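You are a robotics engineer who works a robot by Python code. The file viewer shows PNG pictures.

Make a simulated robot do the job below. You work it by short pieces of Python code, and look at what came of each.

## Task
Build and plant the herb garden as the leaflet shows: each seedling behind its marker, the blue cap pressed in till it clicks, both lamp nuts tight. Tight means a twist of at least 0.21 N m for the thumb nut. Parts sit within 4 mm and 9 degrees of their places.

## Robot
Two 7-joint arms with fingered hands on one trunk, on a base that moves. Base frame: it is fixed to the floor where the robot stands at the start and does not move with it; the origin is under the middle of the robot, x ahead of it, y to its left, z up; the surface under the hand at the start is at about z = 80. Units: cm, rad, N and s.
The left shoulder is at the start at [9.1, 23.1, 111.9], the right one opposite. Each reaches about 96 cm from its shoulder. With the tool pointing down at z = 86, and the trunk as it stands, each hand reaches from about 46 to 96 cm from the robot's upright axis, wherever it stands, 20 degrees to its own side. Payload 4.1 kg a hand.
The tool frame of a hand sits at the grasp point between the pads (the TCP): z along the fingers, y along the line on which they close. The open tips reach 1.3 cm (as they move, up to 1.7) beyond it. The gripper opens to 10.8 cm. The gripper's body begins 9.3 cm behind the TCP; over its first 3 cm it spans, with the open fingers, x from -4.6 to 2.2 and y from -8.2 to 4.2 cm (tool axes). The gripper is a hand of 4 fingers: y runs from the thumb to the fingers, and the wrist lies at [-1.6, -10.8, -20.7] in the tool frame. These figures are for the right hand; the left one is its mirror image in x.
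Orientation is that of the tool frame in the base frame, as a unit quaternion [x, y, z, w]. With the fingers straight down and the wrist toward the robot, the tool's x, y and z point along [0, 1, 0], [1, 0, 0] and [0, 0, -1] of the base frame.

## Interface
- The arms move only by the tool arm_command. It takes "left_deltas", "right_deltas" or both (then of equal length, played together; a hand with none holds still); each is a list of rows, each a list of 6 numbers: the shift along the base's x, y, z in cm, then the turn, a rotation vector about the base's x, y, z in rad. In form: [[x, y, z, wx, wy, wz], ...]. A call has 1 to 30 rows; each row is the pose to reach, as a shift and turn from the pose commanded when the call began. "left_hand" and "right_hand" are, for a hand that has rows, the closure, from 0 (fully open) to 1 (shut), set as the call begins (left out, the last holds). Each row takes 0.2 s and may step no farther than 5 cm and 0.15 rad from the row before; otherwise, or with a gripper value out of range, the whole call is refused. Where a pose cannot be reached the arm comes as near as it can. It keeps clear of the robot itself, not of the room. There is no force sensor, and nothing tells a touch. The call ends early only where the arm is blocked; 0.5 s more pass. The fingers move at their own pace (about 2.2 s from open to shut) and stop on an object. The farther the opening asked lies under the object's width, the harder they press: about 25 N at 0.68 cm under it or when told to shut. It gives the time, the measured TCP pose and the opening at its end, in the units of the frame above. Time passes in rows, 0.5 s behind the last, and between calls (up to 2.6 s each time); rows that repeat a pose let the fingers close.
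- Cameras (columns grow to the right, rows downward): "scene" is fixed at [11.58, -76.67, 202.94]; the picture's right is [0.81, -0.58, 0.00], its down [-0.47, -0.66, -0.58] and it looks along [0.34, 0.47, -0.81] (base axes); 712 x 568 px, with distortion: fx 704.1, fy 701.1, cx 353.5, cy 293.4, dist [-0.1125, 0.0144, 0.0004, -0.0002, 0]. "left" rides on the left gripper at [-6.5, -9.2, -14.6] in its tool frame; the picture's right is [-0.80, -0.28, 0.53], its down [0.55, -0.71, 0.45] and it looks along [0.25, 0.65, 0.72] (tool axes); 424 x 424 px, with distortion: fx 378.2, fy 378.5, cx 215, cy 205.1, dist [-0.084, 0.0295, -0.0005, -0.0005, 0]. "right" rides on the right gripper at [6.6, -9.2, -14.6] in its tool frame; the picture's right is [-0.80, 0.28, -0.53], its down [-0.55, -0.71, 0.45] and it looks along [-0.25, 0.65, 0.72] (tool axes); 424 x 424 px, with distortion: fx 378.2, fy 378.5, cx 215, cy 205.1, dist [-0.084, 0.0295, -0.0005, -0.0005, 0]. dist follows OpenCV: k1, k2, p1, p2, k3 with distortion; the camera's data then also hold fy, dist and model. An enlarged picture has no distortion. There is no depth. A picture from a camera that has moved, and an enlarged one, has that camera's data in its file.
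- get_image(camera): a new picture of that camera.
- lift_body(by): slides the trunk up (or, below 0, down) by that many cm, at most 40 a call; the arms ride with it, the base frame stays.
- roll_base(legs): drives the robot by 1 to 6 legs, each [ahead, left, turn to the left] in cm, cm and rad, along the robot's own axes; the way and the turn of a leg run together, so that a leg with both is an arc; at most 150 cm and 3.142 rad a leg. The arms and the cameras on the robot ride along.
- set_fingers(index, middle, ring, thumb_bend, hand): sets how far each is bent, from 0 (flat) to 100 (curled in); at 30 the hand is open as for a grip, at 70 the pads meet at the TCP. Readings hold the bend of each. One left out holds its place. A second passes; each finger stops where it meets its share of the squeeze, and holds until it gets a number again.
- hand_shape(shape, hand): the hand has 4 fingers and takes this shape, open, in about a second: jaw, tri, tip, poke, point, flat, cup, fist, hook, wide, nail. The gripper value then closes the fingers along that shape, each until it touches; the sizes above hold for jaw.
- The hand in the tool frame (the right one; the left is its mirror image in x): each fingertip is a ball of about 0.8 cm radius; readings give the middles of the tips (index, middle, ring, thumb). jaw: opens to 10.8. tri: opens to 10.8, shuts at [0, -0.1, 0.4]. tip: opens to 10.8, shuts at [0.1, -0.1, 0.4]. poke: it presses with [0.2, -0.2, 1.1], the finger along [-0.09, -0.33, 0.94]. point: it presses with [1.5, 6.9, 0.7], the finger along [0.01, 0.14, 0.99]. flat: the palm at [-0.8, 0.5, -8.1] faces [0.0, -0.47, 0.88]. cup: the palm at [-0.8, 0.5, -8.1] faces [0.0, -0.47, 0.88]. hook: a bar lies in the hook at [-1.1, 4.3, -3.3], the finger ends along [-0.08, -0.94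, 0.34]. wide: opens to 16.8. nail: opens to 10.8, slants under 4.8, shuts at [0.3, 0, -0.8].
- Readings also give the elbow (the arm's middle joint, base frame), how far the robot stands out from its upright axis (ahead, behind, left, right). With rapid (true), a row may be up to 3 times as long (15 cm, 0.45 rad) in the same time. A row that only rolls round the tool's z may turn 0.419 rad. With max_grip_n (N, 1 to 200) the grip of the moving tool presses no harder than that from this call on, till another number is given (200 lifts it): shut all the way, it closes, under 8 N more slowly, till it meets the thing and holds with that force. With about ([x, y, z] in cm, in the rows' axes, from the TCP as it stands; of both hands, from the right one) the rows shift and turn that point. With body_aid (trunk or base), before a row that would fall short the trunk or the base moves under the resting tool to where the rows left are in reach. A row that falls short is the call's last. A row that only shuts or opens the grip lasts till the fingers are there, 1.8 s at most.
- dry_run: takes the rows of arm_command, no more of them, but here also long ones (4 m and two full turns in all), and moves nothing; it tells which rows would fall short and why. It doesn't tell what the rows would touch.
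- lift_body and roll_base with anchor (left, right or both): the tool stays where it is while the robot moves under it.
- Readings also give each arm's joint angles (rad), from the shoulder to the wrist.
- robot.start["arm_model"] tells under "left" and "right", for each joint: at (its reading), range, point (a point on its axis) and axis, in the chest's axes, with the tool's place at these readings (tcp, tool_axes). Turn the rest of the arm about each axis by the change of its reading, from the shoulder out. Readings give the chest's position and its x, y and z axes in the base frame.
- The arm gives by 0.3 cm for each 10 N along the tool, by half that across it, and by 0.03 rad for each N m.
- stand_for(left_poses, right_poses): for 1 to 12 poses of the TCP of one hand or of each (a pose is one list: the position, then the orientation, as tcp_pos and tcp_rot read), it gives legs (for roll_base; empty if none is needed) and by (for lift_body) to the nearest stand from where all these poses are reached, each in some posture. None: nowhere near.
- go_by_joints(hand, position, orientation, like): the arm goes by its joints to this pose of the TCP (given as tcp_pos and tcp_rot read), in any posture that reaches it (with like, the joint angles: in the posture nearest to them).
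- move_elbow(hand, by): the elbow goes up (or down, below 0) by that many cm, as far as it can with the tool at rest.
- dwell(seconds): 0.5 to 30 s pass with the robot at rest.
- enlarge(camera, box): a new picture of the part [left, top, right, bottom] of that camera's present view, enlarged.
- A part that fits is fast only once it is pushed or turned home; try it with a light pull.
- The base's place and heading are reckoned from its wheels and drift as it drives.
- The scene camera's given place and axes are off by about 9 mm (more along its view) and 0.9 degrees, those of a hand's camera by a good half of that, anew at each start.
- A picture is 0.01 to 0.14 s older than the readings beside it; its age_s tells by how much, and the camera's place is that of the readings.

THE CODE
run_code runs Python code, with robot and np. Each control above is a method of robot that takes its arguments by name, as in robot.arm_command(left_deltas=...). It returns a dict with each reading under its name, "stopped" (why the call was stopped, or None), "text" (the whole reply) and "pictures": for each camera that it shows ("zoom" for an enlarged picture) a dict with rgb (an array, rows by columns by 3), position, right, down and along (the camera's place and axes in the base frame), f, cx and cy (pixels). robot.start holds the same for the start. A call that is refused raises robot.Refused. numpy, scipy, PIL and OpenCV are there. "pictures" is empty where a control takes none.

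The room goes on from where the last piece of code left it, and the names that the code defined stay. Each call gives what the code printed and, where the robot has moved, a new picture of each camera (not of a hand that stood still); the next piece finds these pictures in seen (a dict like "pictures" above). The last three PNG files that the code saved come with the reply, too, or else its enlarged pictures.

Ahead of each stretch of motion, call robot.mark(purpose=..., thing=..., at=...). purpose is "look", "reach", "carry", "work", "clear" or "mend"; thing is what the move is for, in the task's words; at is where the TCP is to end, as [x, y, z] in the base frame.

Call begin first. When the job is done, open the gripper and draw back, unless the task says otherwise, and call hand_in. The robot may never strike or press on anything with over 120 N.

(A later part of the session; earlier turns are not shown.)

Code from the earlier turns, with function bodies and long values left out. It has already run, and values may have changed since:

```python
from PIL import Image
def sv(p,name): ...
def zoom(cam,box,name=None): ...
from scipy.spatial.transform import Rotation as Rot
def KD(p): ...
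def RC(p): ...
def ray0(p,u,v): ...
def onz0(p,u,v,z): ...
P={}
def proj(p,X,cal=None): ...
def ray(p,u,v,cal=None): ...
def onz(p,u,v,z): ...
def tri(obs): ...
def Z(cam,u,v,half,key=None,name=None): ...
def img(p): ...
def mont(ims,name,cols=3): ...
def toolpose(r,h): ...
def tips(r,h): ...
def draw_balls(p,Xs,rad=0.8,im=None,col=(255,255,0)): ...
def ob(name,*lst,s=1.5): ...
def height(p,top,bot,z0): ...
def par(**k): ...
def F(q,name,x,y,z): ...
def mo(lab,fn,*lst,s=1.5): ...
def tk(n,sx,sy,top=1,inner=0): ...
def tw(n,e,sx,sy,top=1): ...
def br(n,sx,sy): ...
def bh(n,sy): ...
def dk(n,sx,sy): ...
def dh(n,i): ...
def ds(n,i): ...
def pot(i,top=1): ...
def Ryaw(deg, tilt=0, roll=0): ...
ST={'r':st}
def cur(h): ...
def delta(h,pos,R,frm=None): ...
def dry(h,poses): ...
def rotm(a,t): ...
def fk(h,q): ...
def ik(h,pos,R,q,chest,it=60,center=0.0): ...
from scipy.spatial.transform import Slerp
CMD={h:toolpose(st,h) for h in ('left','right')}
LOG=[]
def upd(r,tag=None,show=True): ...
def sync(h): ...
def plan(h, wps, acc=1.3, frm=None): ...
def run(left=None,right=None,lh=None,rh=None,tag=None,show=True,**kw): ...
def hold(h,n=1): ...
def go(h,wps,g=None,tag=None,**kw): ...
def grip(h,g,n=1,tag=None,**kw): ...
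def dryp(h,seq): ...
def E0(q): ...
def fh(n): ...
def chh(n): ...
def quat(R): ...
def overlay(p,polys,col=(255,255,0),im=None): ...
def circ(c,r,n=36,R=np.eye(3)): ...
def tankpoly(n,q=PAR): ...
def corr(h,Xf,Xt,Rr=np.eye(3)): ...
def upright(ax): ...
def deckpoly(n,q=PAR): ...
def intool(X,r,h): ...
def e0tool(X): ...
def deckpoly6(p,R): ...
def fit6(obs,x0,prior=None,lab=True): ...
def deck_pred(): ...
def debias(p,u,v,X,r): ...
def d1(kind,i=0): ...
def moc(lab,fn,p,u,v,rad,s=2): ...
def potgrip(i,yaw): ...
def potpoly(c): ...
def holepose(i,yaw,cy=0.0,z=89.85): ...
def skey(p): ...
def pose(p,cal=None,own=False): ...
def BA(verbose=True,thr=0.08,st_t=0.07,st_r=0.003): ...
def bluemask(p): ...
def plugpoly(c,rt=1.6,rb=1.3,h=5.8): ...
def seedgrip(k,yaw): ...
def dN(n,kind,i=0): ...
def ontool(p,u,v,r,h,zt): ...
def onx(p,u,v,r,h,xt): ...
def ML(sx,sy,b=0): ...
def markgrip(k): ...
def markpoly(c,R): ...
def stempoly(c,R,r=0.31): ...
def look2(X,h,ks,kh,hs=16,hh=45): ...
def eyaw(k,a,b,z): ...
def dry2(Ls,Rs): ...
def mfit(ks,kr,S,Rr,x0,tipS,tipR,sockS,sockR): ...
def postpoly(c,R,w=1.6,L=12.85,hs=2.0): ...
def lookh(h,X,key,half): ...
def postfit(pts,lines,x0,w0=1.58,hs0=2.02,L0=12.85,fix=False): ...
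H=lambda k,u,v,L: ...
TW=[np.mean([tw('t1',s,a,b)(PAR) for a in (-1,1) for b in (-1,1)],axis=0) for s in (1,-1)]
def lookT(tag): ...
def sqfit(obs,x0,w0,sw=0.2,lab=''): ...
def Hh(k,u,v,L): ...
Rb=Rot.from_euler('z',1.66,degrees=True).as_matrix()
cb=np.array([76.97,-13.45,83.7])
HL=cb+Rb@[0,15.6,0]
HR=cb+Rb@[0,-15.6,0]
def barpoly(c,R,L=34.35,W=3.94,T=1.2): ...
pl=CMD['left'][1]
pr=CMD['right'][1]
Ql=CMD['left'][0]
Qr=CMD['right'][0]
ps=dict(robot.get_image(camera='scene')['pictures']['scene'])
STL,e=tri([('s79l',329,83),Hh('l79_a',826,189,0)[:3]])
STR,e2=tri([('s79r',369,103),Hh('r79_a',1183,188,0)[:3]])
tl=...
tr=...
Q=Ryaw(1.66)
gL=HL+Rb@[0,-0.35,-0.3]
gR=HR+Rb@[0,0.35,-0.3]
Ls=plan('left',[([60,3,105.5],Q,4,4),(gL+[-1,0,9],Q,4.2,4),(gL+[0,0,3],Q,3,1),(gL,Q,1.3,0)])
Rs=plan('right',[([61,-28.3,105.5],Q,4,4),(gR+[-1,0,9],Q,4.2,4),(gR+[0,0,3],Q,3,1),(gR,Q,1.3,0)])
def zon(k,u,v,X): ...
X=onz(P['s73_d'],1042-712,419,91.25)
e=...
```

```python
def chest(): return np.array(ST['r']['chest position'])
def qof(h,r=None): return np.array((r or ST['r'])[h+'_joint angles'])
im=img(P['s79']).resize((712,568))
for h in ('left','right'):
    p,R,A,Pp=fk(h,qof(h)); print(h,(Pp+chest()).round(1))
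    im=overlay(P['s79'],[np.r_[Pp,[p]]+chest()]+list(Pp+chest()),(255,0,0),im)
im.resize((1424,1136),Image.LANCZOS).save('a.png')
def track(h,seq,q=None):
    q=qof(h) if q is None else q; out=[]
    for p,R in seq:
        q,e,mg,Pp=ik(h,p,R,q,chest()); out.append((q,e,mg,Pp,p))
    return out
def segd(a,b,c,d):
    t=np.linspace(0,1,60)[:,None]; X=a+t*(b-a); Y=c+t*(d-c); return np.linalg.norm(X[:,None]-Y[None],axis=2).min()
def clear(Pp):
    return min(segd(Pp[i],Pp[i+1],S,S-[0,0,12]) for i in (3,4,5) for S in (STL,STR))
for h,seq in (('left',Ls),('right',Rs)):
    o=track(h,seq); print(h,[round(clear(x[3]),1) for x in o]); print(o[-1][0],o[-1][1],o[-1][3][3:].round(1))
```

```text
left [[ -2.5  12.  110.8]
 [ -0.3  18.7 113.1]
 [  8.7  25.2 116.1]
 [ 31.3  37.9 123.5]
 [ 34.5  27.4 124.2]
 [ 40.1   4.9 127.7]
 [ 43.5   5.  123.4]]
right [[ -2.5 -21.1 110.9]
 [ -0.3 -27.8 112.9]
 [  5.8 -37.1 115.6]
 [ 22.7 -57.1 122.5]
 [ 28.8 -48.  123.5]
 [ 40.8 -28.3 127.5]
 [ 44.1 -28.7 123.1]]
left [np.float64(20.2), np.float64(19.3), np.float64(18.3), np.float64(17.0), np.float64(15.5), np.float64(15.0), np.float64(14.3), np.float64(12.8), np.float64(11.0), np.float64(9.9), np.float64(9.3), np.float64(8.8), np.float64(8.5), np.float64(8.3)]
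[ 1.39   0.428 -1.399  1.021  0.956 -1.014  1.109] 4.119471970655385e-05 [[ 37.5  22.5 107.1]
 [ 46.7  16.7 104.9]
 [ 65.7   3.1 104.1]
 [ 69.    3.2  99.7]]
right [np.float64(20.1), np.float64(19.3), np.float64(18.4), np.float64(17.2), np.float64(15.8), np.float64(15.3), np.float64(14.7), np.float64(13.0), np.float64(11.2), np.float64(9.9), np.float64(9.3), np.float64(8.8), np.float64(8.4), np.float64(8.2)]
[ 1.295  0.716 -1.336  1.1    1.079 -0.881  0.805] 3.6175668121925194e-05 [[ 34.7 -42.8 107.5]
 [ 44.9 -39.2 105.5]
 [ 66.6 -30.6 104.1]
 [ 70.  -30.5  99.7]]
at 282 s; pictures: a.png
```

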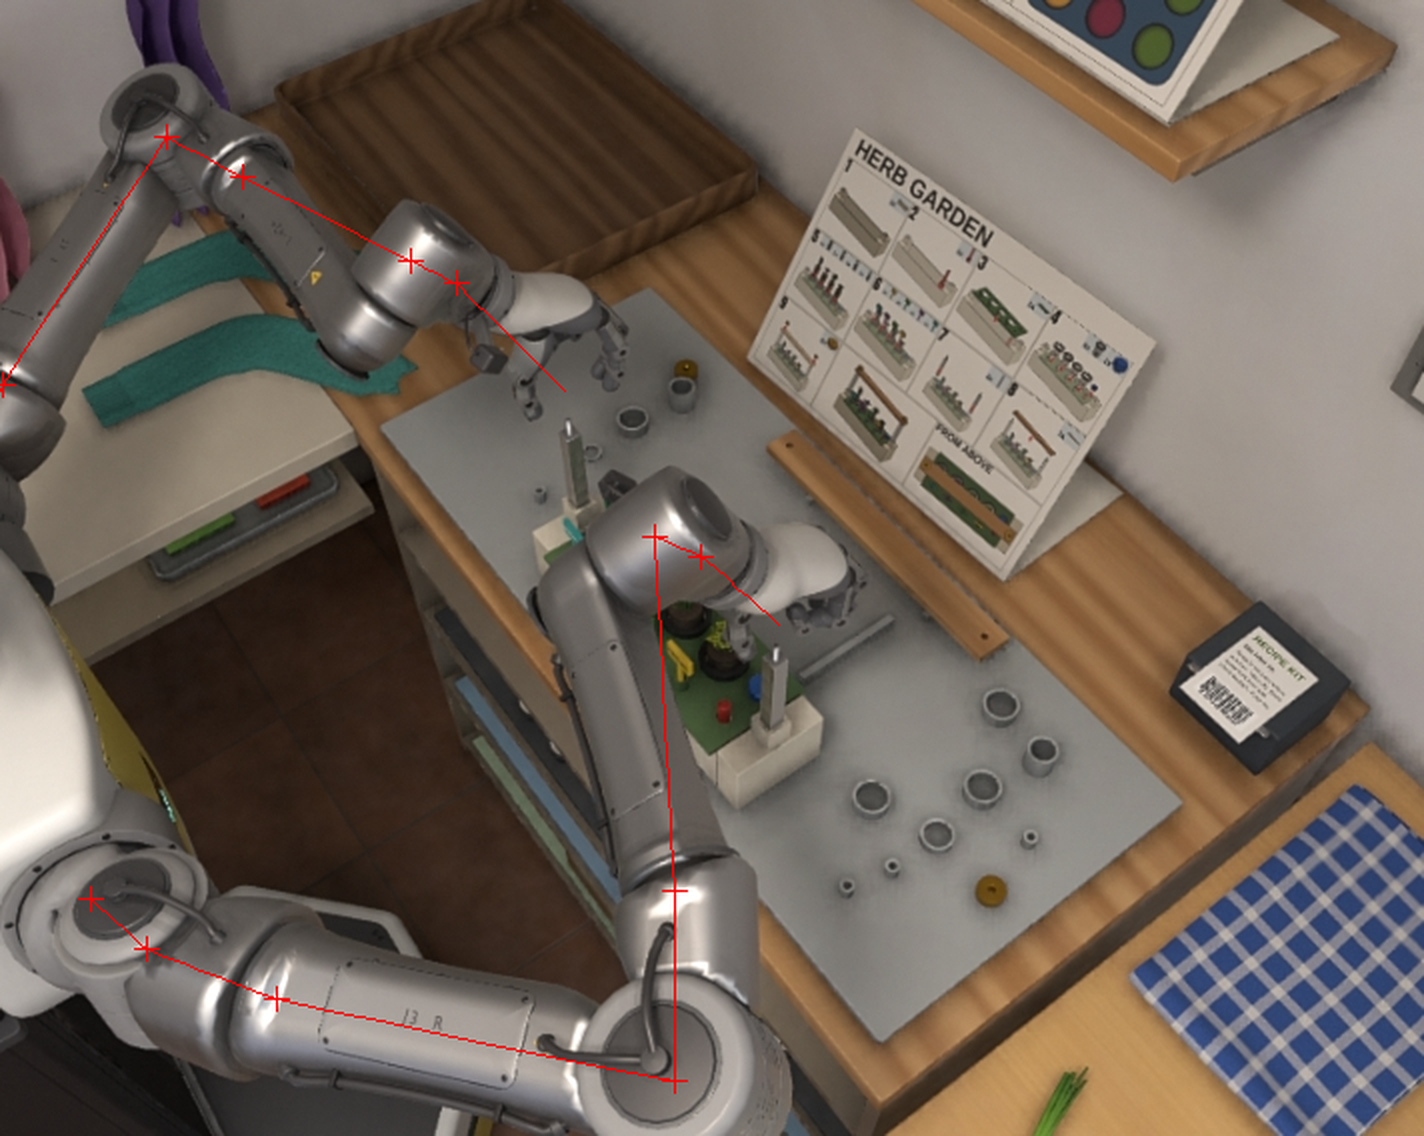

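```python
for h,uv in (('left',(172.5,180)),('right',(277,299))):
    p,R,A,Pp=fk(h,qof(h)); Pp=Pp+chest()
    ds=np.arange(-16,16,0.1); e=[np.linalg.norm(proj(P['s79'],Pp[5]+d*A[5])-uv) for d in ds]; print(h,A[5].round(2),ds[np.argmin(e)],min(e))
print(type(LOG),len(LOG),type(LOG[-1]))
L_=[x if isinstance(x,dict) else [y for y in x if isinstance(y,dict)][0] for x in LOG[-32:]]
for h in ('left','right'):
    print(h)
    for a,b in zip(L_[:-1],L_[1:]):
        Ra,pa=toolpose(a,h); Rb_,pb=toolpose(b,h)
        if np.linalg.norm(pa-pb)<8: continue
        sl=Slerp([0,1],Rot.from_matrix([Ra,Rb_])); seq=[(pa+t*(pb-pa),sl(t).as_matrix()) for t in np.linspace(0,1,15)]
        o=track(h,seq,qof(h,a)); print(pa.round(0),pb.round(0),'elbow from',a[h+'_elbow'],'pred',o[-1][3][3].round(1),'real',b[h+'_elbow'],b['chest position'][2],qof(h,b).round(2))
```

```text
left [-0.79 -0.   -0.61] 9.599999999999909 4.198424906930989
right [ 0.76 -0.25  0.6 ] -8.600000000000026 5.323361962609698
<class 'list'> 120 <class 'dict'>
left
[ 48. -19.  99.] [ 73.  16. 102.] elbow from [37.57, 17.65, 119.24] pred [ 33.8  36.  116.6] real [33.03, 36.84, 118.13] 110.83 [ 1.55  0.88 -1.31  1.44  1.18 -1.2   1.  ]
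[ 73.  16. 102.] [73. 16. 92.] elbow from [33.07, 36.65, 118.42] pred [ 34.7  34.6 114. ] real [34.65, 34.9, 114.04] 110.77 [ 1.45  0.81 -1.33  1.34  1.18 -1.16  0.95]
[73. 16. 97.] [ 51.   4. 103.] elbow from [34.45, 34.83, 116.66] pred [ 31.8  37.6 122.3] real [32.06, 37.59, 121.62] 110.71 [ 1.62  0.95 -1.29  2.21  1.12 -1.57  1.64]
right
[ 50. -42.  87.] [47. -1. 96.] elbow from [11.66, -64.38, 106.53] pred [ 37.2 -36.1 111.1] real [37.21, -36.47, 115.31] 110.83 [ 1.54  0.62 -1.33  2.18  0.94 -1.72  1.88]
[48. -2. 94.] [ 55. -43.  87.] elbow from [36.92, -36.81, 113.78] pred [ 15.4 -63.  111.8] real [15.21, -63.14, 114.2] 110.52 [ 1.04  1.47 -1.26  2.07  0.9  -0.88  1.1 ]
[ 55. -43.  87.] [48. -7. 96.] elbow from [15.21, -63.14, 114.2] pred [ 34.7 -43.4 115.2] real [34.68, -43.3, 115.62] 110.62 [ 1.49  0.8  -1.31  2.27  0.96 -1.61  1.75]
[48. -7. 94.] [ 67. -48.  87.] elbow from [35.09, -43.51, 114.09] pred [ 23.4 -58.2 112.4] real [22.93, -58.74, 111.94] 111.15 [ 1.15  1.24 -1.27  1.54  1.16 -0.82  0.72]
[ 67. -48.  87.] [ 48. -13.  96.] elbow from [22.67, -58.74, 112.21] pred [ 31.9 -48.7 115.1] real [31.87, -48.89, 116.4] 110.8 [ 1.46  0.96 -1.32  2.34  0.95 -1.53  1.69]
[ 47. -14. 100.] [ 73. -42.  92.] elbow from [30.51, -50.27, 118.9] pred [ 29.1 -52.6 113. ] real [28.93, -53.36, 113.65] 110.77 [ 1.32  1.07 -1.27  1.35  1.24 -0.94  0.65]
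[ 73. -42.  97.] [ 52. -28. 103.] elbow from [28.13, -53.03, 115.38] pred [ 23.1 -57.2 121. ] real [23.15, -57.27, 120.57] 110.71 [ 1.48  1.29 -1.22  2.29  1.11 -1.49  1.6 ]
at 282 s; pictures: none, as the robot has not moved
```

```python
def armsegs(h,q,ch):
    p,R,A,Pp=fk(h,q); Pp=Pp+ch; s=1 if h=='left' else -1
    E=Pp[5]+s*8*A[5]
    return [(Pp[3],Pp[4]),(Pp[4],E),(Pp[5]+s*9.5*A[5],Pp[5]),(Pp[5],Pp[6])],Pp
def clr(h,q,ch):
    sg,Pp=armsegs(h,q,ch); return min(segd(a,b,S,S-[0,0,12]) for a,b in sg for S in (STL,STR))
def swivel(h,pos,R,q,ch,n=40,step=0.06):
    out=[]
    q,e,mg,Pp=ik(h,pos,R,q,ch)
    for sgn in (1,-1):
        qq=q.copy(); prev=None
        for k in range(n):
            p,Rc,A,Pq=fk(h,qq); J=np.r_[np.cross(A,p-Pq).T,30*A.T]; nv=np.linalg.svd(J)[2][-1]
            if prev is None: nv*=sgn*np.sign(nv[2])
            else: nv*=np.sign(nv@prev)
            prev=nv; qq,e,mg,Pq=ik(h,pos,R,qq+step*nv,ch)
            if e>0.05 or mg.min()<0.03: break
            out.append((Pq[3].copy(),qq.copy(),clr(h,qq,ch),mg.min()))
    return sorted(out,key=lambda x:x[1][2])
for dz in (0,8,14):
  ch=chest()+[0,0,dz]
  for h,g,seq in (('left',gL,Ls),('right',gR,Rs)):
    q=qof(h)
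    for p_,R_ in seq: q,e,mg,Pp=ik(h,p_,R_,q,ch)
    print(dz,h,'default elbow',Pp[3].round(1),'clr',round(clr(h,q,ch),1),'err',round(e,2),'q4',q[3].round(2))
    o=swivel(h,g,Q,q,ch)
    for x in o[::6]: print('    ',x[0].round(1),round(x[2],1),round(x[3],2))
```

```text
0 left default elbow [ 37.5  22.5 107.1] clr 4.7 err 0.0 q4 1.02
     [ 36.9  12.6 120.4] 4.1 0.05
     [ 37.5  16.  119.1] 4.3 0.26
     [ 37.9  19.1 116.7] 4.6 0.49
     [ 38.   21.3 113.4] 4.8 0.74
     [ 37.8  22.4 109.7] 4.8 0.85
     [ 37.2  22.2 105.2] 4.5 0.81
     [ 36.5  20.8 101.8] 3.9 0.74
     [35.7 18.5 99. ] 3.0 0.64
     [34.8 15.6 97.2] 1.7 0.54
     [34.  12.4 96.5] 0.2 0.44
     [33.4  9.4 96.6] 1.4 0.34
     [32.9  6.8 97.5] 2.9 0.25
0 right default elbow [ 34.7 -42.8 107.5] clr 4.4 err 0.0 q4 1.1
     [ 36.9 -32.4 121.2] 5.1 0.04
     [ 36.6 -35.5 120.2] 4.6 0.2
     [ 36.2 -38.7 117.9] 4.6 0.44
     [ 35.7 -41.1 114.9] 4.6 0.7
     [ 35.2 -42.4 111.3] 4.6 0.96
     [ 34.7 -42.7 106.9] 4.4 1.06
     [ 34.3 -41.8 103.2] 4.0 0.99
     [ 34.  -39.8  99.8] 3.2 0.89
     [ 33.8 -36.9  97.2] 2.1 0.81
     [ 33.8 -33.5  95.7] 0.7 0.73
     [ 33.9 -29.8  95.2] 1.1 0.62
     [ 34.2 -26.4  95.7] 3.0 0.52
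8 left default elbow [ 36.8  20.3 110.7] clr 4.1 err 0.0 q4 0.88
     [ 37.6  12.3 121.7] 4.3 0.03
     [ 38.   15.4 120.4] 4.5 0.26
     [ 38.  18. 118.] 4.6 0.51
     [ 37.7  19.7 115.1] 4.5 0.76
     [ 37.1  20.4 111.8] 4.3 0.75
     [ 36.   19.7 108.1] 3.7 0.7
     [ 35.1  18.2 105.5] 2.9 0.64
     [ 34.1  15.9 103.7] 1.8 0.55
     [ 33.3  13.2 102.7] 0.5 0.46
     [ 32.7  10.6 102.7] 0.9 0.37
     [ 32.4   8.3 103.3] 2.2 0.29
8 right default elbow [ 34.7 -40.8 111.4] clr 4.0 err 0.0 q4 0.98
     [ 37.8 -32.3 122.7] 5.0 0.04
     [ 37.3 -35.4 121.5] 4.8 0.25
     [ 36.7 -38.1 119.2] 4.7 0.5
     [ 35.9 -39.9 116.3] 4.5 0.77
     [ 35.1 -40.8 113. ] 4.2 0.95
     [ 34.2 -40.4 109.1] 3.7 0.92
     [ 33.5 -39.  106. ] 3.0 0.89
     [ 33.  -36.7 103.5] 2.0 0.84
     [ 32.8 -33.8 101.8] 0.7 0.74
     [ 32.8 -30.7 101.1] 0.8 0.63
     [ 33.  -27.6 101.4] 2.4 0.54
     [ 33.4 -25.  102.4] 3.9 0.46
14 left default elbow [ 35.7  17.  113.4] clr 3.2 err 0.0 q4 0.68
     [ 37.   11.7 121.1] 4.1 0.05
     [ 37.2  14.1 120. ] 4.2 0.28
     [ 37.   16.  118.2] 4.1 0.53
     [ 36.5  17.  115.8] 3.7 0.65
     [ 35.6  16.9 113. ] 3.1 0.63
     [ 34.7  15.9 110.9] 2.3 0.58
     [ 33.9  14.1 109.6] 1.4 0.52
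     [ 33.3  12.1 109. ] 0.3 0.44
     [ 32.9  10.1 109.3] 0.8 0.38
     [ 32.9   8.6 110.3] 1.8 0.32
     [ 33.2   7.6 111.5] 2.7 0.25
14 right default elbow [ 34.6 -37.9 114.1] clr 3.5 err 0.0 q4 0.81
     [ 37.8 -30.5 122.7] 5.6 0.03
     [ 37.5 -32.8 122.3] 4.9 0.17
     [ 36.9 -35.2 120.8] 4.7 0.41
     [ 36.1 -37.  118.6] 4.4 0.68
     [ 35.2 -37.9 116. ] 3.9 0.79
     [ 34.2 -37.7 112.8] 3.2 0.76
     [ 33.5 -36.5 110.3] 2.3 0.73
     [ 33.  -34.6 108.4] 1.3 0.69
     [ 32.8 -32.2 107.3] 0.1 0.64
     [ 32.8 -29.7 107. ] 1.2 0.59
     [ 33.1 -27.4 107.5] 2.5 0.53
     [ 33.6 -25.6 108.6] 3.8 0.48
at 282 s; pictures: none, as the robot has not moved
```

```python
def evalgrip(h,g,Qg,ch,show=True):
    q=qof(h); R0_,p0_=CMD[h]; seq=plan(h,[((p0_+g)/2+[0,0,10],Qg,4,4),(g+[0,0,8],Qg,4,4),(g,Qg,2,0)]); cm=99
    q,e,mg,Pp=ik(h,p0_,R0_,q,ch)
    for p_,R_ in seq: q,e,mg,Pp=ik(h,p_,R_,q,ch); cm=min(cm,clr(h,q,ch))
    o=swivel(h,g,Qg,q,ch,n=25,step=0.08); b=max(o,key=lambda x:x[2] if x[3]>0.15 else 0) if o else None
    return 'def %s %.1f e%.1f mg%.2f | best %s %.1f'%(Pp[3].round(0),cm,e,mg.min(),b[0].round(0) if b else None,b[2] if b else 0)
for dx,dz in ((9,0),(9,10),(9,20),(14,10),(14,20)):
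    ch=chest()+[dx,0,dz]; print(dx,dz,'L',evalgrip('left',gL,Q,ch),' R',evalgrip('right',gR,Q,ch))
for ro in (12,20):
    print('roll',ro,'L',evalgrip('left',gL,Ryaw(1.66,0,-ro),chest()),' R',evalgrip('right',gR,Ryaw(1.66,0,ro),chest()))
for dz in (0,8):
    print('centre R',dz,evalgrip('right',cb+[0,0,-0.3],Q,chest()+[0,0,dz]),' L',evalgrip('left',cb+[0,0,-0.3],Q,chest()+[0,0,dz]))
```

```text
9 0 L def [ 45.  30. 107.] 7.2 e0.0 mg0.82 | best [ 45.  20. 126.] 8.1  R def [ 39. -51. 109.] 7.0 e0.0 mg0.92 | best [ 42. -43. 125.] 8.7
9 10 L def [ 44.  29. 112.] 7.1 e0.0 mg0.95 | best [ 47.  19. 128.] 9.0  R def [ 37. -48. 107.] 6.1 e0.0 mg1.01 | best [ 44. -42. 127.] 10.4
9 20 L def [ 43.  25. 117.] 6.8 e0.0 mg0.82 | best [ 47.  18. 128.] 9.3  R def [ 39. -46. 117.] 6.6 e0.0 mg1.08 | best [ 45. -40. 128.] 11.6
14 10 L def [39. 22. 94.] 4.4 e0.0 mg0.56 | best [ 47.  31. 107.] 7.5  R def [ 36. -33.  91.] 0.3 e0.0 mg0.58 | best [ 37. -18.  93.] 7.5
14 20 L def [ 38.  22. 102.] 4.1 e0.0 mg0.61 | best [ 51.  26. 125.] 8.3  R def [ 33. -32.  99.] 0.1 e0.0 mg0.57 | best [ 41. -50. 116.] 7.4
roll 12 L def [ 37.  26. 106.] 6.6 e0.0 mg0.90 | best [ 38.  24. 114.] 7.0  R def [ 34. -44. 107.] 6.7 e0.0 mg1.04 | best [ 37. -35. 120.] 7.7
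roll 20 L def [ 36.  28. 104.] 7.8 e0.0 mg0.94 | best [ 38.  21. 119.] 7.9  R def [ 33. -45. 106.] 8.4 e0.0 mg1.01 | best [ 37. -38. 118.] 9.6
centre R 0 def [ 37. -34. 107.] 3.8 e0.0 mg0.88 | best [ 34. -20.  96.] 13.2  L def [ 35.   5. 110.] 7.7 e1.2 mg0.41 | best None 0.0
centre R 8 def [ 37. -31. 111.] 5.5 e0.0 mg0.79 | best [ 33. -20. 103.] 13.7  L def [ 34.   4. 113.] 8.9 e2.5 mg0.34 | best None 0.0
at 282 s; pictures: none, as the robot has not moved
```

```python
q=qof('right')
for p_,R_ in plan('right',[(cb+[-8,0,15],Q,4,4),(cb+[0,0,-0.3],Q,2,0)]): q,e,mg,Pp=ik('right',p_,R_,q,chest())
for x in swivel('right',cb+[0,0,-0.3],Q,q,chest())[::6]: print('  centre',x[0].round(1),round(x[2],1),round(x[3],2))
for ro in (18,24,30):
    QL=Ryaw(1.66,0,-ro); QR=Ryaw(1.66,0,ro)
    gL=HL+Rb@[0,-0.1,-0.6]-0.4*QL[:,2]; gR=HR+Rb@[0,0.1,-0.6]-0.4*QR[:,2]
    print('roll',ro,'L',evalgrip('left',gL,QL,chest()),' R',evalgrip('right',gR,QR,chest()))
print(QL[:,2],QR[:,2])
```

```text
centre [ 37.1 -23.5 120.6] 12.1 0.05
  centre [ 37.6 -26.9 119.3] 10.1 0.25
  centre [ 37.8 -30.  116.9] 8.0 0.49
  centre [ 37.8 -32.3 113.7] 6.0 0.74
  centre [ 37.6 -33.4 110. ] 4.4 0.9
  centre [ 37.  -33.3 105.5] 4.0 0.86
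  centre [ 36.4 -32.  102. ] 5.0 0.79
  centre [ 35.6 -29.7  99.1] 6.5 0.7
  centre [ 34.9 -26.7  97.2] 8.5 0.59
  centre [ 34.2 -23.5  96.3] 10.7 0.48
  centre [ 33.7 -20.3  96.4] 13.0 0.38
  centre [ 33.3 -17.5  97.2] 14.8 0.29
roll 18 L def [ 36.  28. 105.] 7.8 e0.0 mg0.94 | best [ 38.  21. 120.] 7.8  R def [ 34. -45. 106.] 8.2 e0.0 mg1.01 | best [ 37. -37. 118.] 9.5
roll 24 L def [ 36.  29. 104.] 8.0 e0.0 mg0.96 | best [ 37.  22. 119.] 8.7  R def [ 33. -45. 106.] 9.6 e0.0 mg0.98 | best [ 36. -39. 117.] 10.6
roll 30 L def [ 35.  30. 103.] 8.3 e0.0 mg0.98 | best [ 38.  22. 119.] 10.1  R def [ 33. -45. 105.] 11.0 e0.0 mg0.92 | best [ 36. -41. 114.] 11.9
[ 0.014 -0.5   -0.866] [-0.014  0.5   -0.866]
at 282 s; pictures: none, as the robot has not moved
```

```python
def detail(h,g,Qg,ch):
    q=qof(h); R0_,p0_=CMD[h]; seq=plan(h,[([66,g[1],106],Qg,4,4),(g+[0,0,8],Qg,4,4),(g,Qg,2,0)]); cs=[]
    for p_,R_ in seq: q,e,mg,Pp=ik(h,p_,R_,q,ch); cs.append(round(float(clr(h,q,ch)),1))
    sg,Pp=armsegs(h,q,ch); print(h,cs,'P5',sg[1][0].round(1),'E',sg[1][1].round(1),'W',Pp[5].round(1),[round(float(min(segd(a,b,S,S-[0,0,12]) for S in (STL,STR))),1) for a,b in sg])
for ro,dx,dz in ((22,0,0),(22,0,-6),(22,0,6),(30,0,0),(15,9,0),(15,9,8),(22,9,5)):
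    QL=Ryaw(1.66,0,-ro); QR=Ryaw(1.66,0,ro)
    gL=HL+Rb@[0,-0.1,-0.6]-0.4*QL[:,2]; gR=HR+Rb@[0,0.1,-0.6]-0.4*QR[:,2]
    print(ro,dx,dz); detail('left',gL,QL,chest()+[dx,0,dz]); detail('right',gR,QR,chest()+[dx,0,dz])
```

```text
22 0 0
left [20.2, 19.5, 18.9, 18.3, 15.9, 12.8, 10.2, 8.5, 8.0, 7.9, 8.0, 8.0, 8.0] P5 [ 45.4  23.1 102.3] E [59.8  6.1 99.3] W [ 65.4  11.1 102. ] [20.4, 8.4, 8.0, 16.3]
right [20.2, 19.6, 19.3, 19.5, 17.6, 15.0, 12.9, 11.9, 11.1, 10.0, 9.4, 9.2, 9.1] P5 [ 44.1 -43.2 104.4] E [ 63.2 -31.5 102.1] W [ 66.9 -38.7 102.1] [17.3, 9.1, 10.9, 18.5]
22 0 -6
left [20.2, 19.5, 18.9, 18.4, 16.0, 13.0, 10.3, 8.7, 8.1, 8.0, 8.0, 8.0, 8.0] P5 [ 45.7  23.5 100.3] E [59.8  6.1 99.4] W [ 65.4  11.1 102. ] [20.7, 8.5, 8.0, 16.3]
right [20.2, 19.6, 19.3, 19.6, 17.8, 15.1, 13.1, 12.0, 10.8, 9.8, 9.4, 9.3, 9.3] P5 [ 44.1 -43.7 102.3] E [ 63.  -31.6 102. ] W [ 66.9 -38.7 102.1] [17.8, 9.3, 10.7, 18.5]
22 0 6
left [20.2, 19.5, 18.9, 18.3, 15.8, 12.7, 10.0, 8.4, 8.0, 7.9, 8.0, 8.0, 8.0] P5 [ 45.   22.2 104.4] E [59.8  6.1 99.4] W [ 65.4  11.1 102. ] [19.7, 8.3, 8.0, 16.3]
right [20.2, 19.6, 19.3, 19.3, 17.4, 14.8, 12.8, 11.9, 11.4, 10.2, 9.5, 9.0, 8.8] P5 [ 44.2 -41.9 106.6] E [ 63.6 -31.4 102.6] W [ 66.9 -38.7 102.1] [16.5, 8.8, 11.4, 18.5]
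30 0 0
left [20.3, 19.6, 19.0, 18.7, 17.3, 14.6, 11.9, 9.7, 8.6, 8.5, 8.6, 8.6, 8.6, 8.6] P5 [ 44.8  24.8 101. ] E [59.8  8.2 98.7] W [ 65.4  13.7 100.6] [22.2, 9.7, 8.6, 17.6]
right [20.3, 19.7, 19.3, 19.4, 19.5, 17.6, 15.3, 13.6, 13.0, 12.5, 11.7, 11.3, 11.1, 11.0] P5 [ 43.9 -44.1 103.6] E [ 64.  -34.  102.4] W [ 66.9 -41.2 100.6] [18.1, 11.0, 12.6, 20.2]
15 9 0
left [20.2, 19.5, 19.0, 18.4, 15.8, 12.6, 9.8, 7.9, 7.3, 7.4, 7.4, 7.4, 7.4] P5 [ 50.4  26.5 102.5] E [59.3  6.2 98.8] W [ 65.5   8.8 103.1] [23.1, 8.7, 7.4, 15.4]
right [20.2, 19.6, 19.3, 19.0, 16.7, 13.7, 11.2, 9.7, 9.1, 8.7, 8.7, 8.7, 8.7] P5 [ 46.7 -48.  105.2] E [ 61.1 -31.5 100. ] W [ 66.8 -36.3 103.1] [21.0, 9.5, 8.7, 17.2]
15 9 8
left [20.2, 19.5, 19.0, 18.4, 15.8, 12.6, 9.8, 7.9, 7.3, 7.5, 7.5, 7.5, 7.5] P5 [ 49.8  26.  105.1] E [59.2  6.6 98.6] W [ 65.5   8.8 103.1] [22.6, 8.7, 7.5, 15.4]
right [20.2, 19.6, 19.3, 18.9, 16.6, 13.6, 11.0, 9.5, 8.9, 8.7, 8.7, 8.7, 8.7] P5 [ 46.7 -47.3 107.7] E [ 61.  -31.8  99.9] W [ 66.8 -36.3 103.1] [20.7, 9.4, 8.7, 17.2]
22 9 5
left [20.2, 19.5, 18.9, 18.2, 15.6, 12.5, 9.8, 8.2, 7.9, 8.2, 8.2, 8.2, 8.2] P5 [ 49.2  27.9 102.8] E [59.2  8.4 97.9] W [ 65.4  11.1 102.1] [24.5, 9.5, 8.2, 16.3]
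right [20.2, 19.6, 19.3, 19.0, 16.8, 14.0, 11.6, 10.3, 9.8, 9.6, 9.6, 9.6, 9.6] P5 [ 46.3 -48.7 106.5] E [ 61.3 -33.4  99.8] W [ 66.9 -38.7 102.1] [22.0, 10.7, 9.6, 18.6]
at 282 s; pictures: none, as the robot has not moved
```

```python
ro=24; QL=Ryaw(1.66,0,-ro); QR=Ryaw(1.66,0,ro)
gL=HL+Rb@[0,-0.1,-0.6]-0.4*QL[:,2]; gR=HR+Rb@[0,0.1,-0.6]-0.4*QR[:,2]; print(gL,gR)
Ls=plan('left',[([64,3.5,106],Ryaw(1.66,0,-18),4,5),(gL+[-0.5,0.5,11],QL,4,0)])
Rs=plan('right',[([65,-29,106],Ryaw(1.66,0,18),4,5),(gR+[-0.5,-0.5,11],QR,4,0)])
# placing poses too
for h,S_,g,Hh_,Q_ in (('left',STL,gL,HL,QL),('right',STR,gR,HR,QR)):
    pp=S_+(g-Hh_)+[0,0,1.6]; o=track(h,plan(h,[(g,Q_,4,0),(g+[0,0,22],Q_,4,0),(pp,Q_,4,0)])); print(h,pp,o[-1][1],o[-1][2].round(2),o[-1][3][3].round(0))
if dry2(Ls,Rs):
    robot.mark(purpose='reach',thing='lamp bar',at=list(gR))
    r=run(left=Ls,right=Rs)
    for h,g,Q_ in (('left',gL,QL),('right',gR,QR)):
        q=qof(h); cs=[round(float(clr(h,q,chest())),1)]
        for x in track(h,plan(h,[(g,Q_,2,0)])): cs.append(round(float(clr(h,x[0],chest())),1))
        print(h,r[h+'_elbow'],cs)
    a=lookh('left',HL,'l80',70); b=lookh('right',HR,'r80',70); pol=barpoly(cb,Rb,34.45)
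    mont([overlay(a,pol,(255,0,0)).resize((700,700),Image.LANCZOS),overlay(b,pol,(255,0,0)).resize((700,700),Image.LANCZOS)],'a.png',2)
```

```text
[76.516  2.206 83.465] [ 77.424 -29.106  83.465]
left [ 50.995   3.555 104.788] 1.2073254268700216e-05 [1.58 1.46 1.49 0.25 1.77 0.77 1.28] [ 28.  45. 117.]
right [ 51.875 -27.802 104.796] 5.679332336232697e-08 [1.65 1.08 1.46 0.31 1.49 1.09 1.71] [ 17. -62. 120.]
every row is in reach
t 285.4 stopped None
  left [76.01  2.46 94.47] yaw 1.8 err [-0.006 -0.246  0.005] [0.003 0.001 0.003] open 5.69 [49.0, 49.0, 95.0, 49.0]
  right [ 76.98 -29.73  94.4 ] yaw 1.7 err [ 0.056 -0.124 -0.065] [-0.007 -0.008  0.001] open 5.79 [48.0, 48.0, 95.0, 49.0]
left [35.92, 31.38, 111.25] [10.0, 9.2, 8.4, 8.0, 7.9, 8.0, 8.0, 8.0]
right [32.58, -48.52, 111.17] [13.6, 12.8, 11.8, 11.0, 10.4, 9.9, 9.7, 9.7]
at 285 s; pictures: scene, right, left, a.png
```

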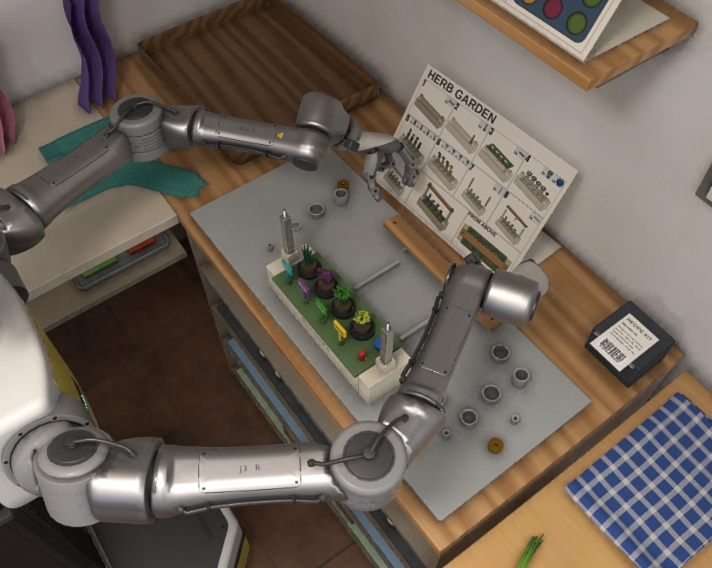

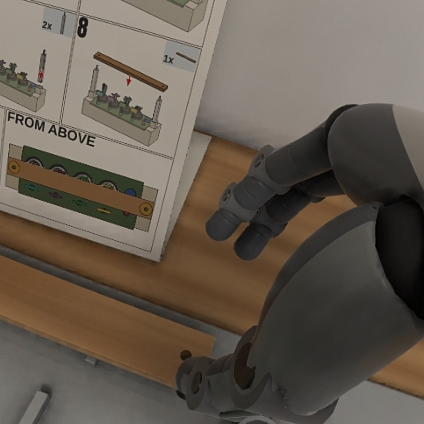

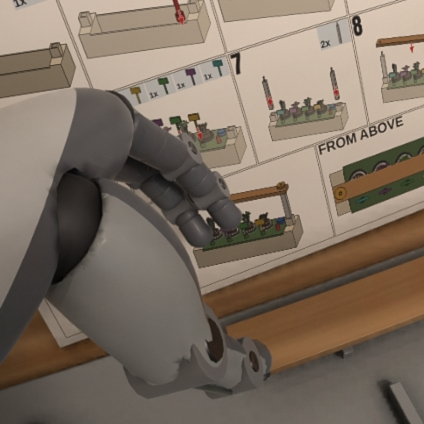

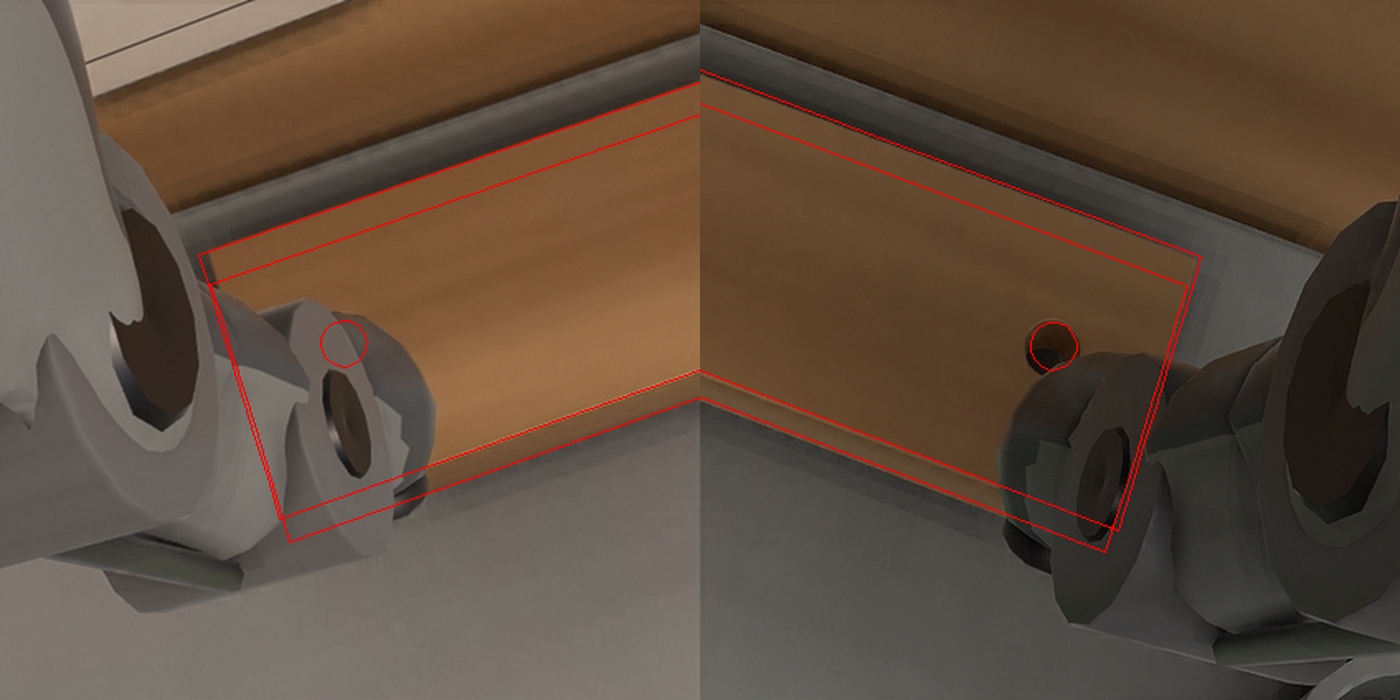

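```python
Ls=plan('left',[(gL+[0,0,3],QL,2.5,1),(gL,QL,1.2,0)]); Rs=plan('right',[(gR+[0,0,3],QR,2.5,1),(gR,QR,1.2,0)])
robot.mark(purpose='reach',thing='lamp bar',at=list(gR))
r=run(left=Ls,right=Rs)
print([round(float(clr(h,qof(h),chest())),1) for h in ('left','right')])
a=lookh('left',HL,'l81',90); b=lookh('right',HR,'r81',90); pol=barpoly(cb,Rb,34.45)
mont([overlay(a,pol,(255,0,0)).resize((700,700),Image.LANCZOS),overlay(b,pol,(255,0,0)).resize((700,700),Image.LANCZOS)],'a.png',2)
for h in ('left','right'): print(np.round(tips(r,h),2))
```

```text
t 288.1 stopped None
  left [76.47  2.14 83.47] yaw 1.9 err [-0.046 -0.066  0.005] [ 0.001 -0.     0.004] open 5.69 [49.0, 49.0, 95.0, 49.0]
  right [ 77.36 -29.16  83.41] yaw 1.7 err [-0.064 -0.054 -0.055] [-0.007 -0.008  0.001] open 5.79 [48.0, 48.0, 95.0, 49.0]
[7.6, 9.4]
[[80.13  1.17 83.46]
 [80.13  2.92 82.73]
 [75.61  6.98 87.85]
 [72.69  2.31 83.07]]
[[ 80.99 -27.9   83.37]
 [ 81.11 -29.84  82.62]
 [ 76.78 -34.08  87.77]
 [ 73.68 -29.52  82.93]]
at 288 s; pictures: scene, right, left, a.png
```

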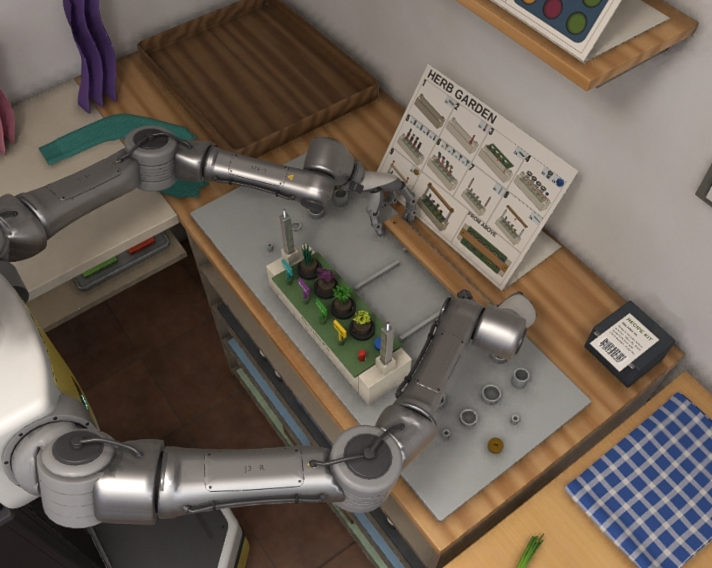

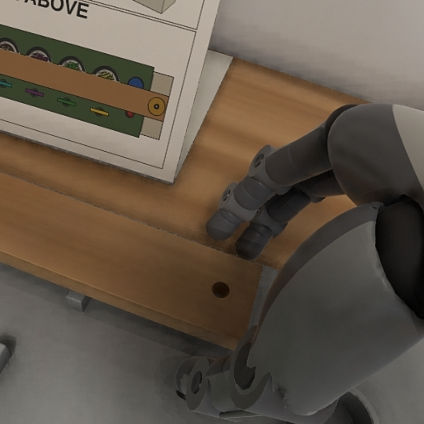

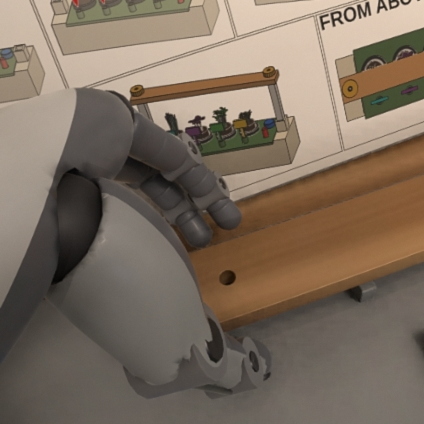

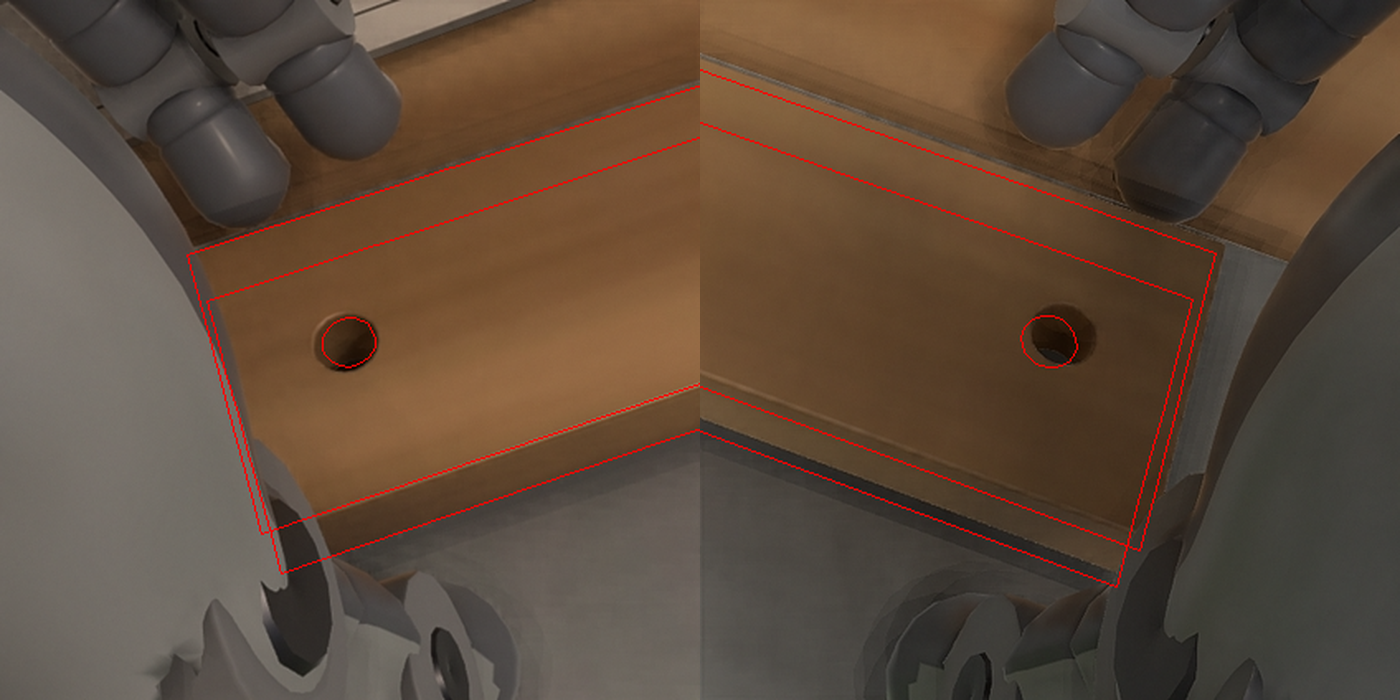

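```python
gL2=gL+[0.05,0,0.03]; gR2=gR+[0.12,0,0.14]
robot.mark(purpose='reach',thing='lamp bar',at=list(gR2))
r=run(left=[(gL2,QL)]*5,right=[(gR2,QR)]*5,lh=1.0,rh=1.0,max_grip_n=12)
a=lookh('left',HL,'l82',90); b=lookh('right',HR,'r82',90); pol=barpoly(cb,Rb,34.45)
mont([overlay(a,pol,(255,0,0)).resize((700,700),Image.LANCZOS),overlay(b,pol,(255,0,0)).resize((700,700),Image.LANCZOS)],'a.png',2)
for h in ('left','right'): print(np.round(tips(r,h),2))
ps=dict(robot.get_image(camera='scene')['pictures']['scene']); ps['cam']='scene'; P['s82']=ps
u=proj(ps,HL); a=Z('scene',u[0],u[1],22,'s82l'); overlay(a,pol,(255,0,0)).save('b.png')
```

```text
t 290.3 stopped None
  left [76.54  2.3  83.46] yaw 1.9 err [-0.026  0.094 -0.035] [ 0.001 -0.     0.004] open 3.44 [58.0, 58.0, 100.0, 57.0]
  right [ 77.36 -29.04  83.54] yaw 1.6 err [-0.184  0.066 -0.065] [-0.007 -0.007 -0.002] open 3.37 [58.0, 58.0, 100.0, 56.0]
[[78.99  1.38 83.39]
 [78.95  3.03 82.7 ]
 [75.71  7.57 88.66]
 [73.92  2.3  83.03]]
[[ 79.65 -27.88  83.52]
 [ 79.8  -29.62  82.86]
 [ 76.85 -34.29  88.76]
 [ 74.57 -29.17  83.18]]
at 290 s; pictures: scene, right, left, a.png, b.png
```

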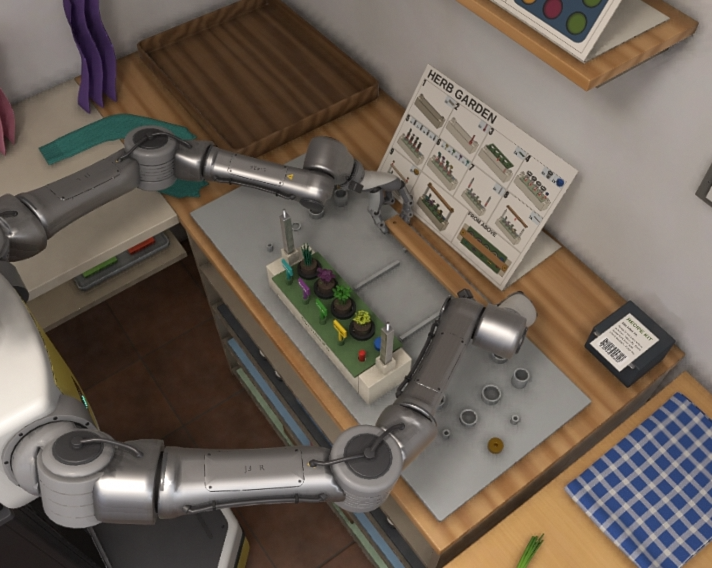

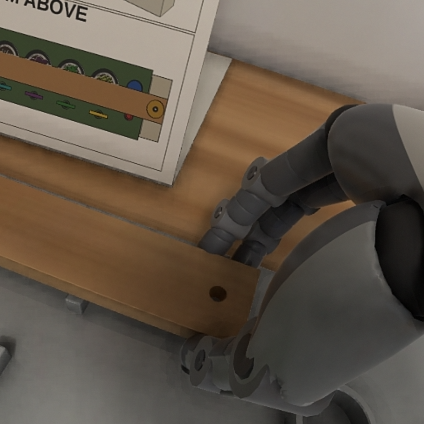

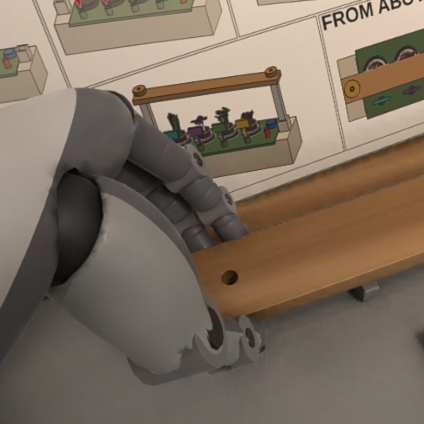

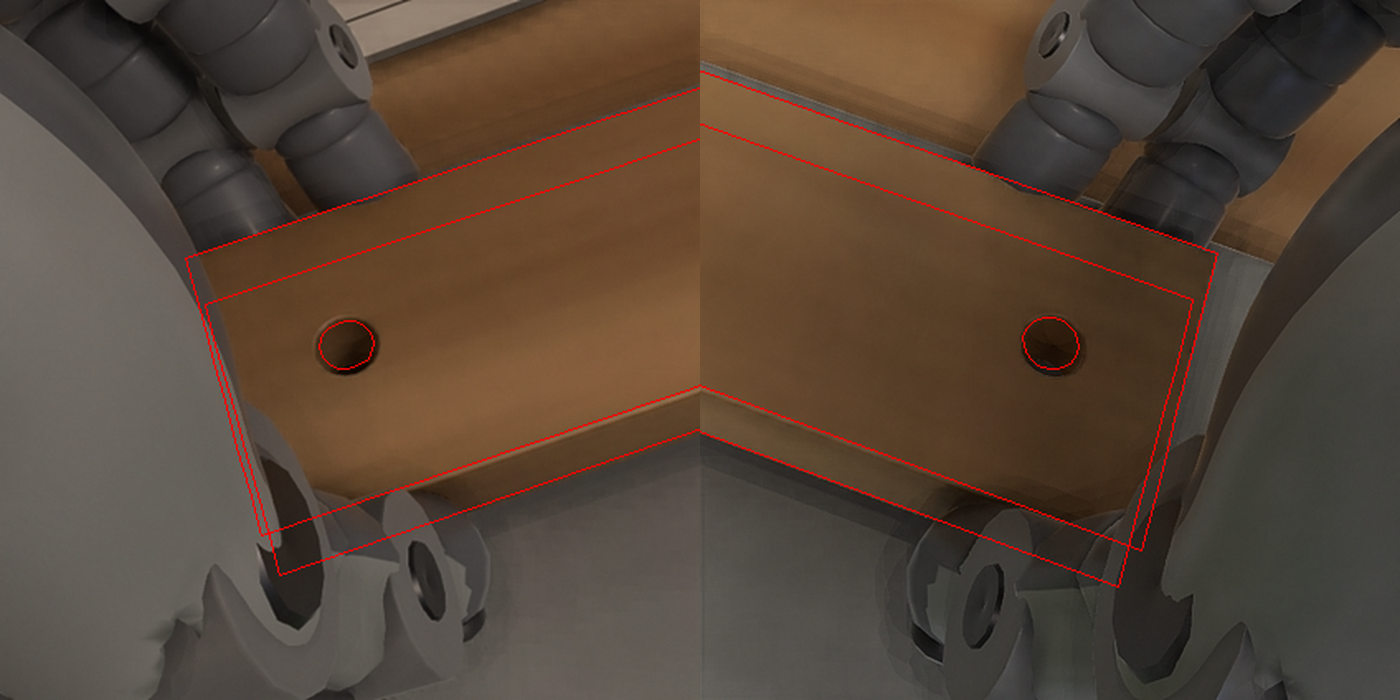

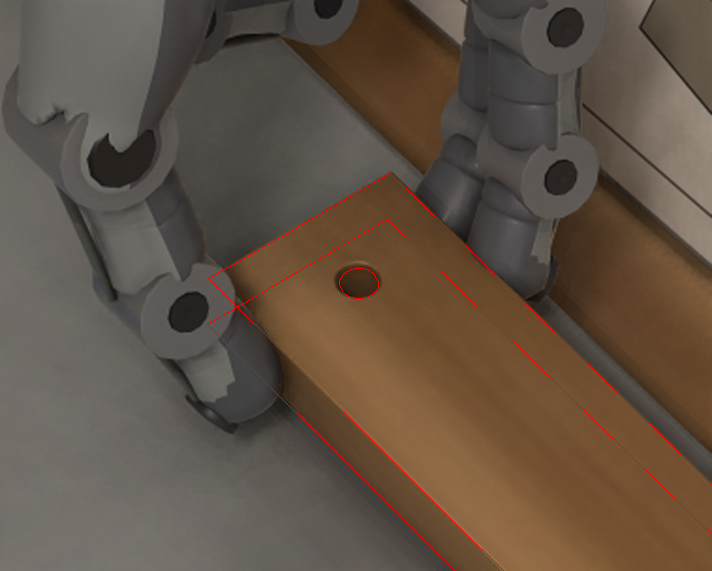

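```python
D=(STL+STR)/2-(HL+HR)/2+[0,0,1.55]; print(D)
def both(wps,acc=1.1):
    Ls=plan('left',[(CMD['left'][1]+np.array(w[0]),None)+tuple(w[1:]) for w in wps],acc=acc)
    Rs=[(CMD['right'][1]+p-CMD['left'][1],CMD['right'][0]) for p,R in Ls]; return Ls,Rs
Ls,Rs=both([([0,0,2],1.2,0.8),([-1.5,0,15],3.5,5),([D[0]+9,D[1]*0.7,D[2]+2.4],3.5,5),(D+[0,0,2.4],3,1.5),(D,1,0)])
for h,s in (('left',Ls),('right',Rs)): print([round(float(clr(h,x[0],chest())),1) for x in track(h,s)])
print([np.round(p,1) for p,R in Ls])
if dry2(Ls,Rs):
    robot.mark(purpose='carry',thing='lamp bar',at=list(Rs[-1][0]+[0,0,-2.35]))
    r=run(left=Ls,right=Rs,max_grip_n=12)
    ps=dict(robot.get_image(camera='scene')['pictures']['scene']); ps['cam']='scene'; P['s83']=ps
    for i,(h,S_) in enumerate((('left',STL),('right',STR))):
        u=proj(ps,S_+[0,0,-2]); a=Z('scene',u[0],u[1],26,'s83'+h[0]); b=lookh(h,S_+[0,0,-2],h[0]+'83',95)
        pol=barpoly(cb+D,Rb,34.45)+postpoly(S_-[0,0,2.02],Rb)
        mont([overlay(a,pol,(255,0,0)),overlay(b,pol,(255,0,0)).resize((571,571),Image.LANCZOS)],'ab'[i]+'.png',2)
```

```text
[-25.535   1.326  21.277]
[8.1, 8.1, 7.9, 7.7, 8.3, 9.8, 11.3, 12.4, 13.8, 15.8, 18.3, 19.2, 19.8, 20.4, 20.6, 19.8, 19.1]
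[9.7, 9.9, 10.1, 10.7, 12.0, 13.8, 15.1, 15.6, 16.2, 17.7, 19.4, 19.8, 20.1, 20.6, 20.7, 19.8, 19.2]
[array([76.6,  2.2, 84.5]), array([76.5,  2.2, 85.7]), array([76.4,  2.2, 87. ]), array([76.1,  2.2, 89.2]), array([75.8,  2.2, 92.3]), array([75.2,  2.2, 95.7]), array([73.6,  2.3, 98.6]), array([ 71.1,   2.5, 100.8]), array([ 68.2,   2.6, 102.5]), array([ 65.3,   2.8, 104.2]), array([ 62.3,   3. , 105.8]), array([ 59.1,   3.2, 106.8]), array([ 55.9,   3.3, 107.2]), array([ 53. ,   3.4, 107.2]), array([ 51.2,   3.5, 106.7]), array([ 51. ,   3.5, 105.6]), array([ 51. ,   3.5, 104.8])]
every row is in reach
t 294.2 stopped None
  left [ 51.01   3.48 104.73] yaw 1.9 err [-0.021 -0.052 -0.042] [0.003 0.001 0.004] open 3.4 [58.0, 58.0, 100.0, 56.0]
  right [ 51.93 -27.73 104.78] yaw 1.4 err [-0.079  0.05  -0.102] [ 0.    -0.002 -0.005] open 3.36 [58.0, 58.0, 100.0, 56.0]
at 294 s; pictures: scene, right, left, a.png, b.png
```

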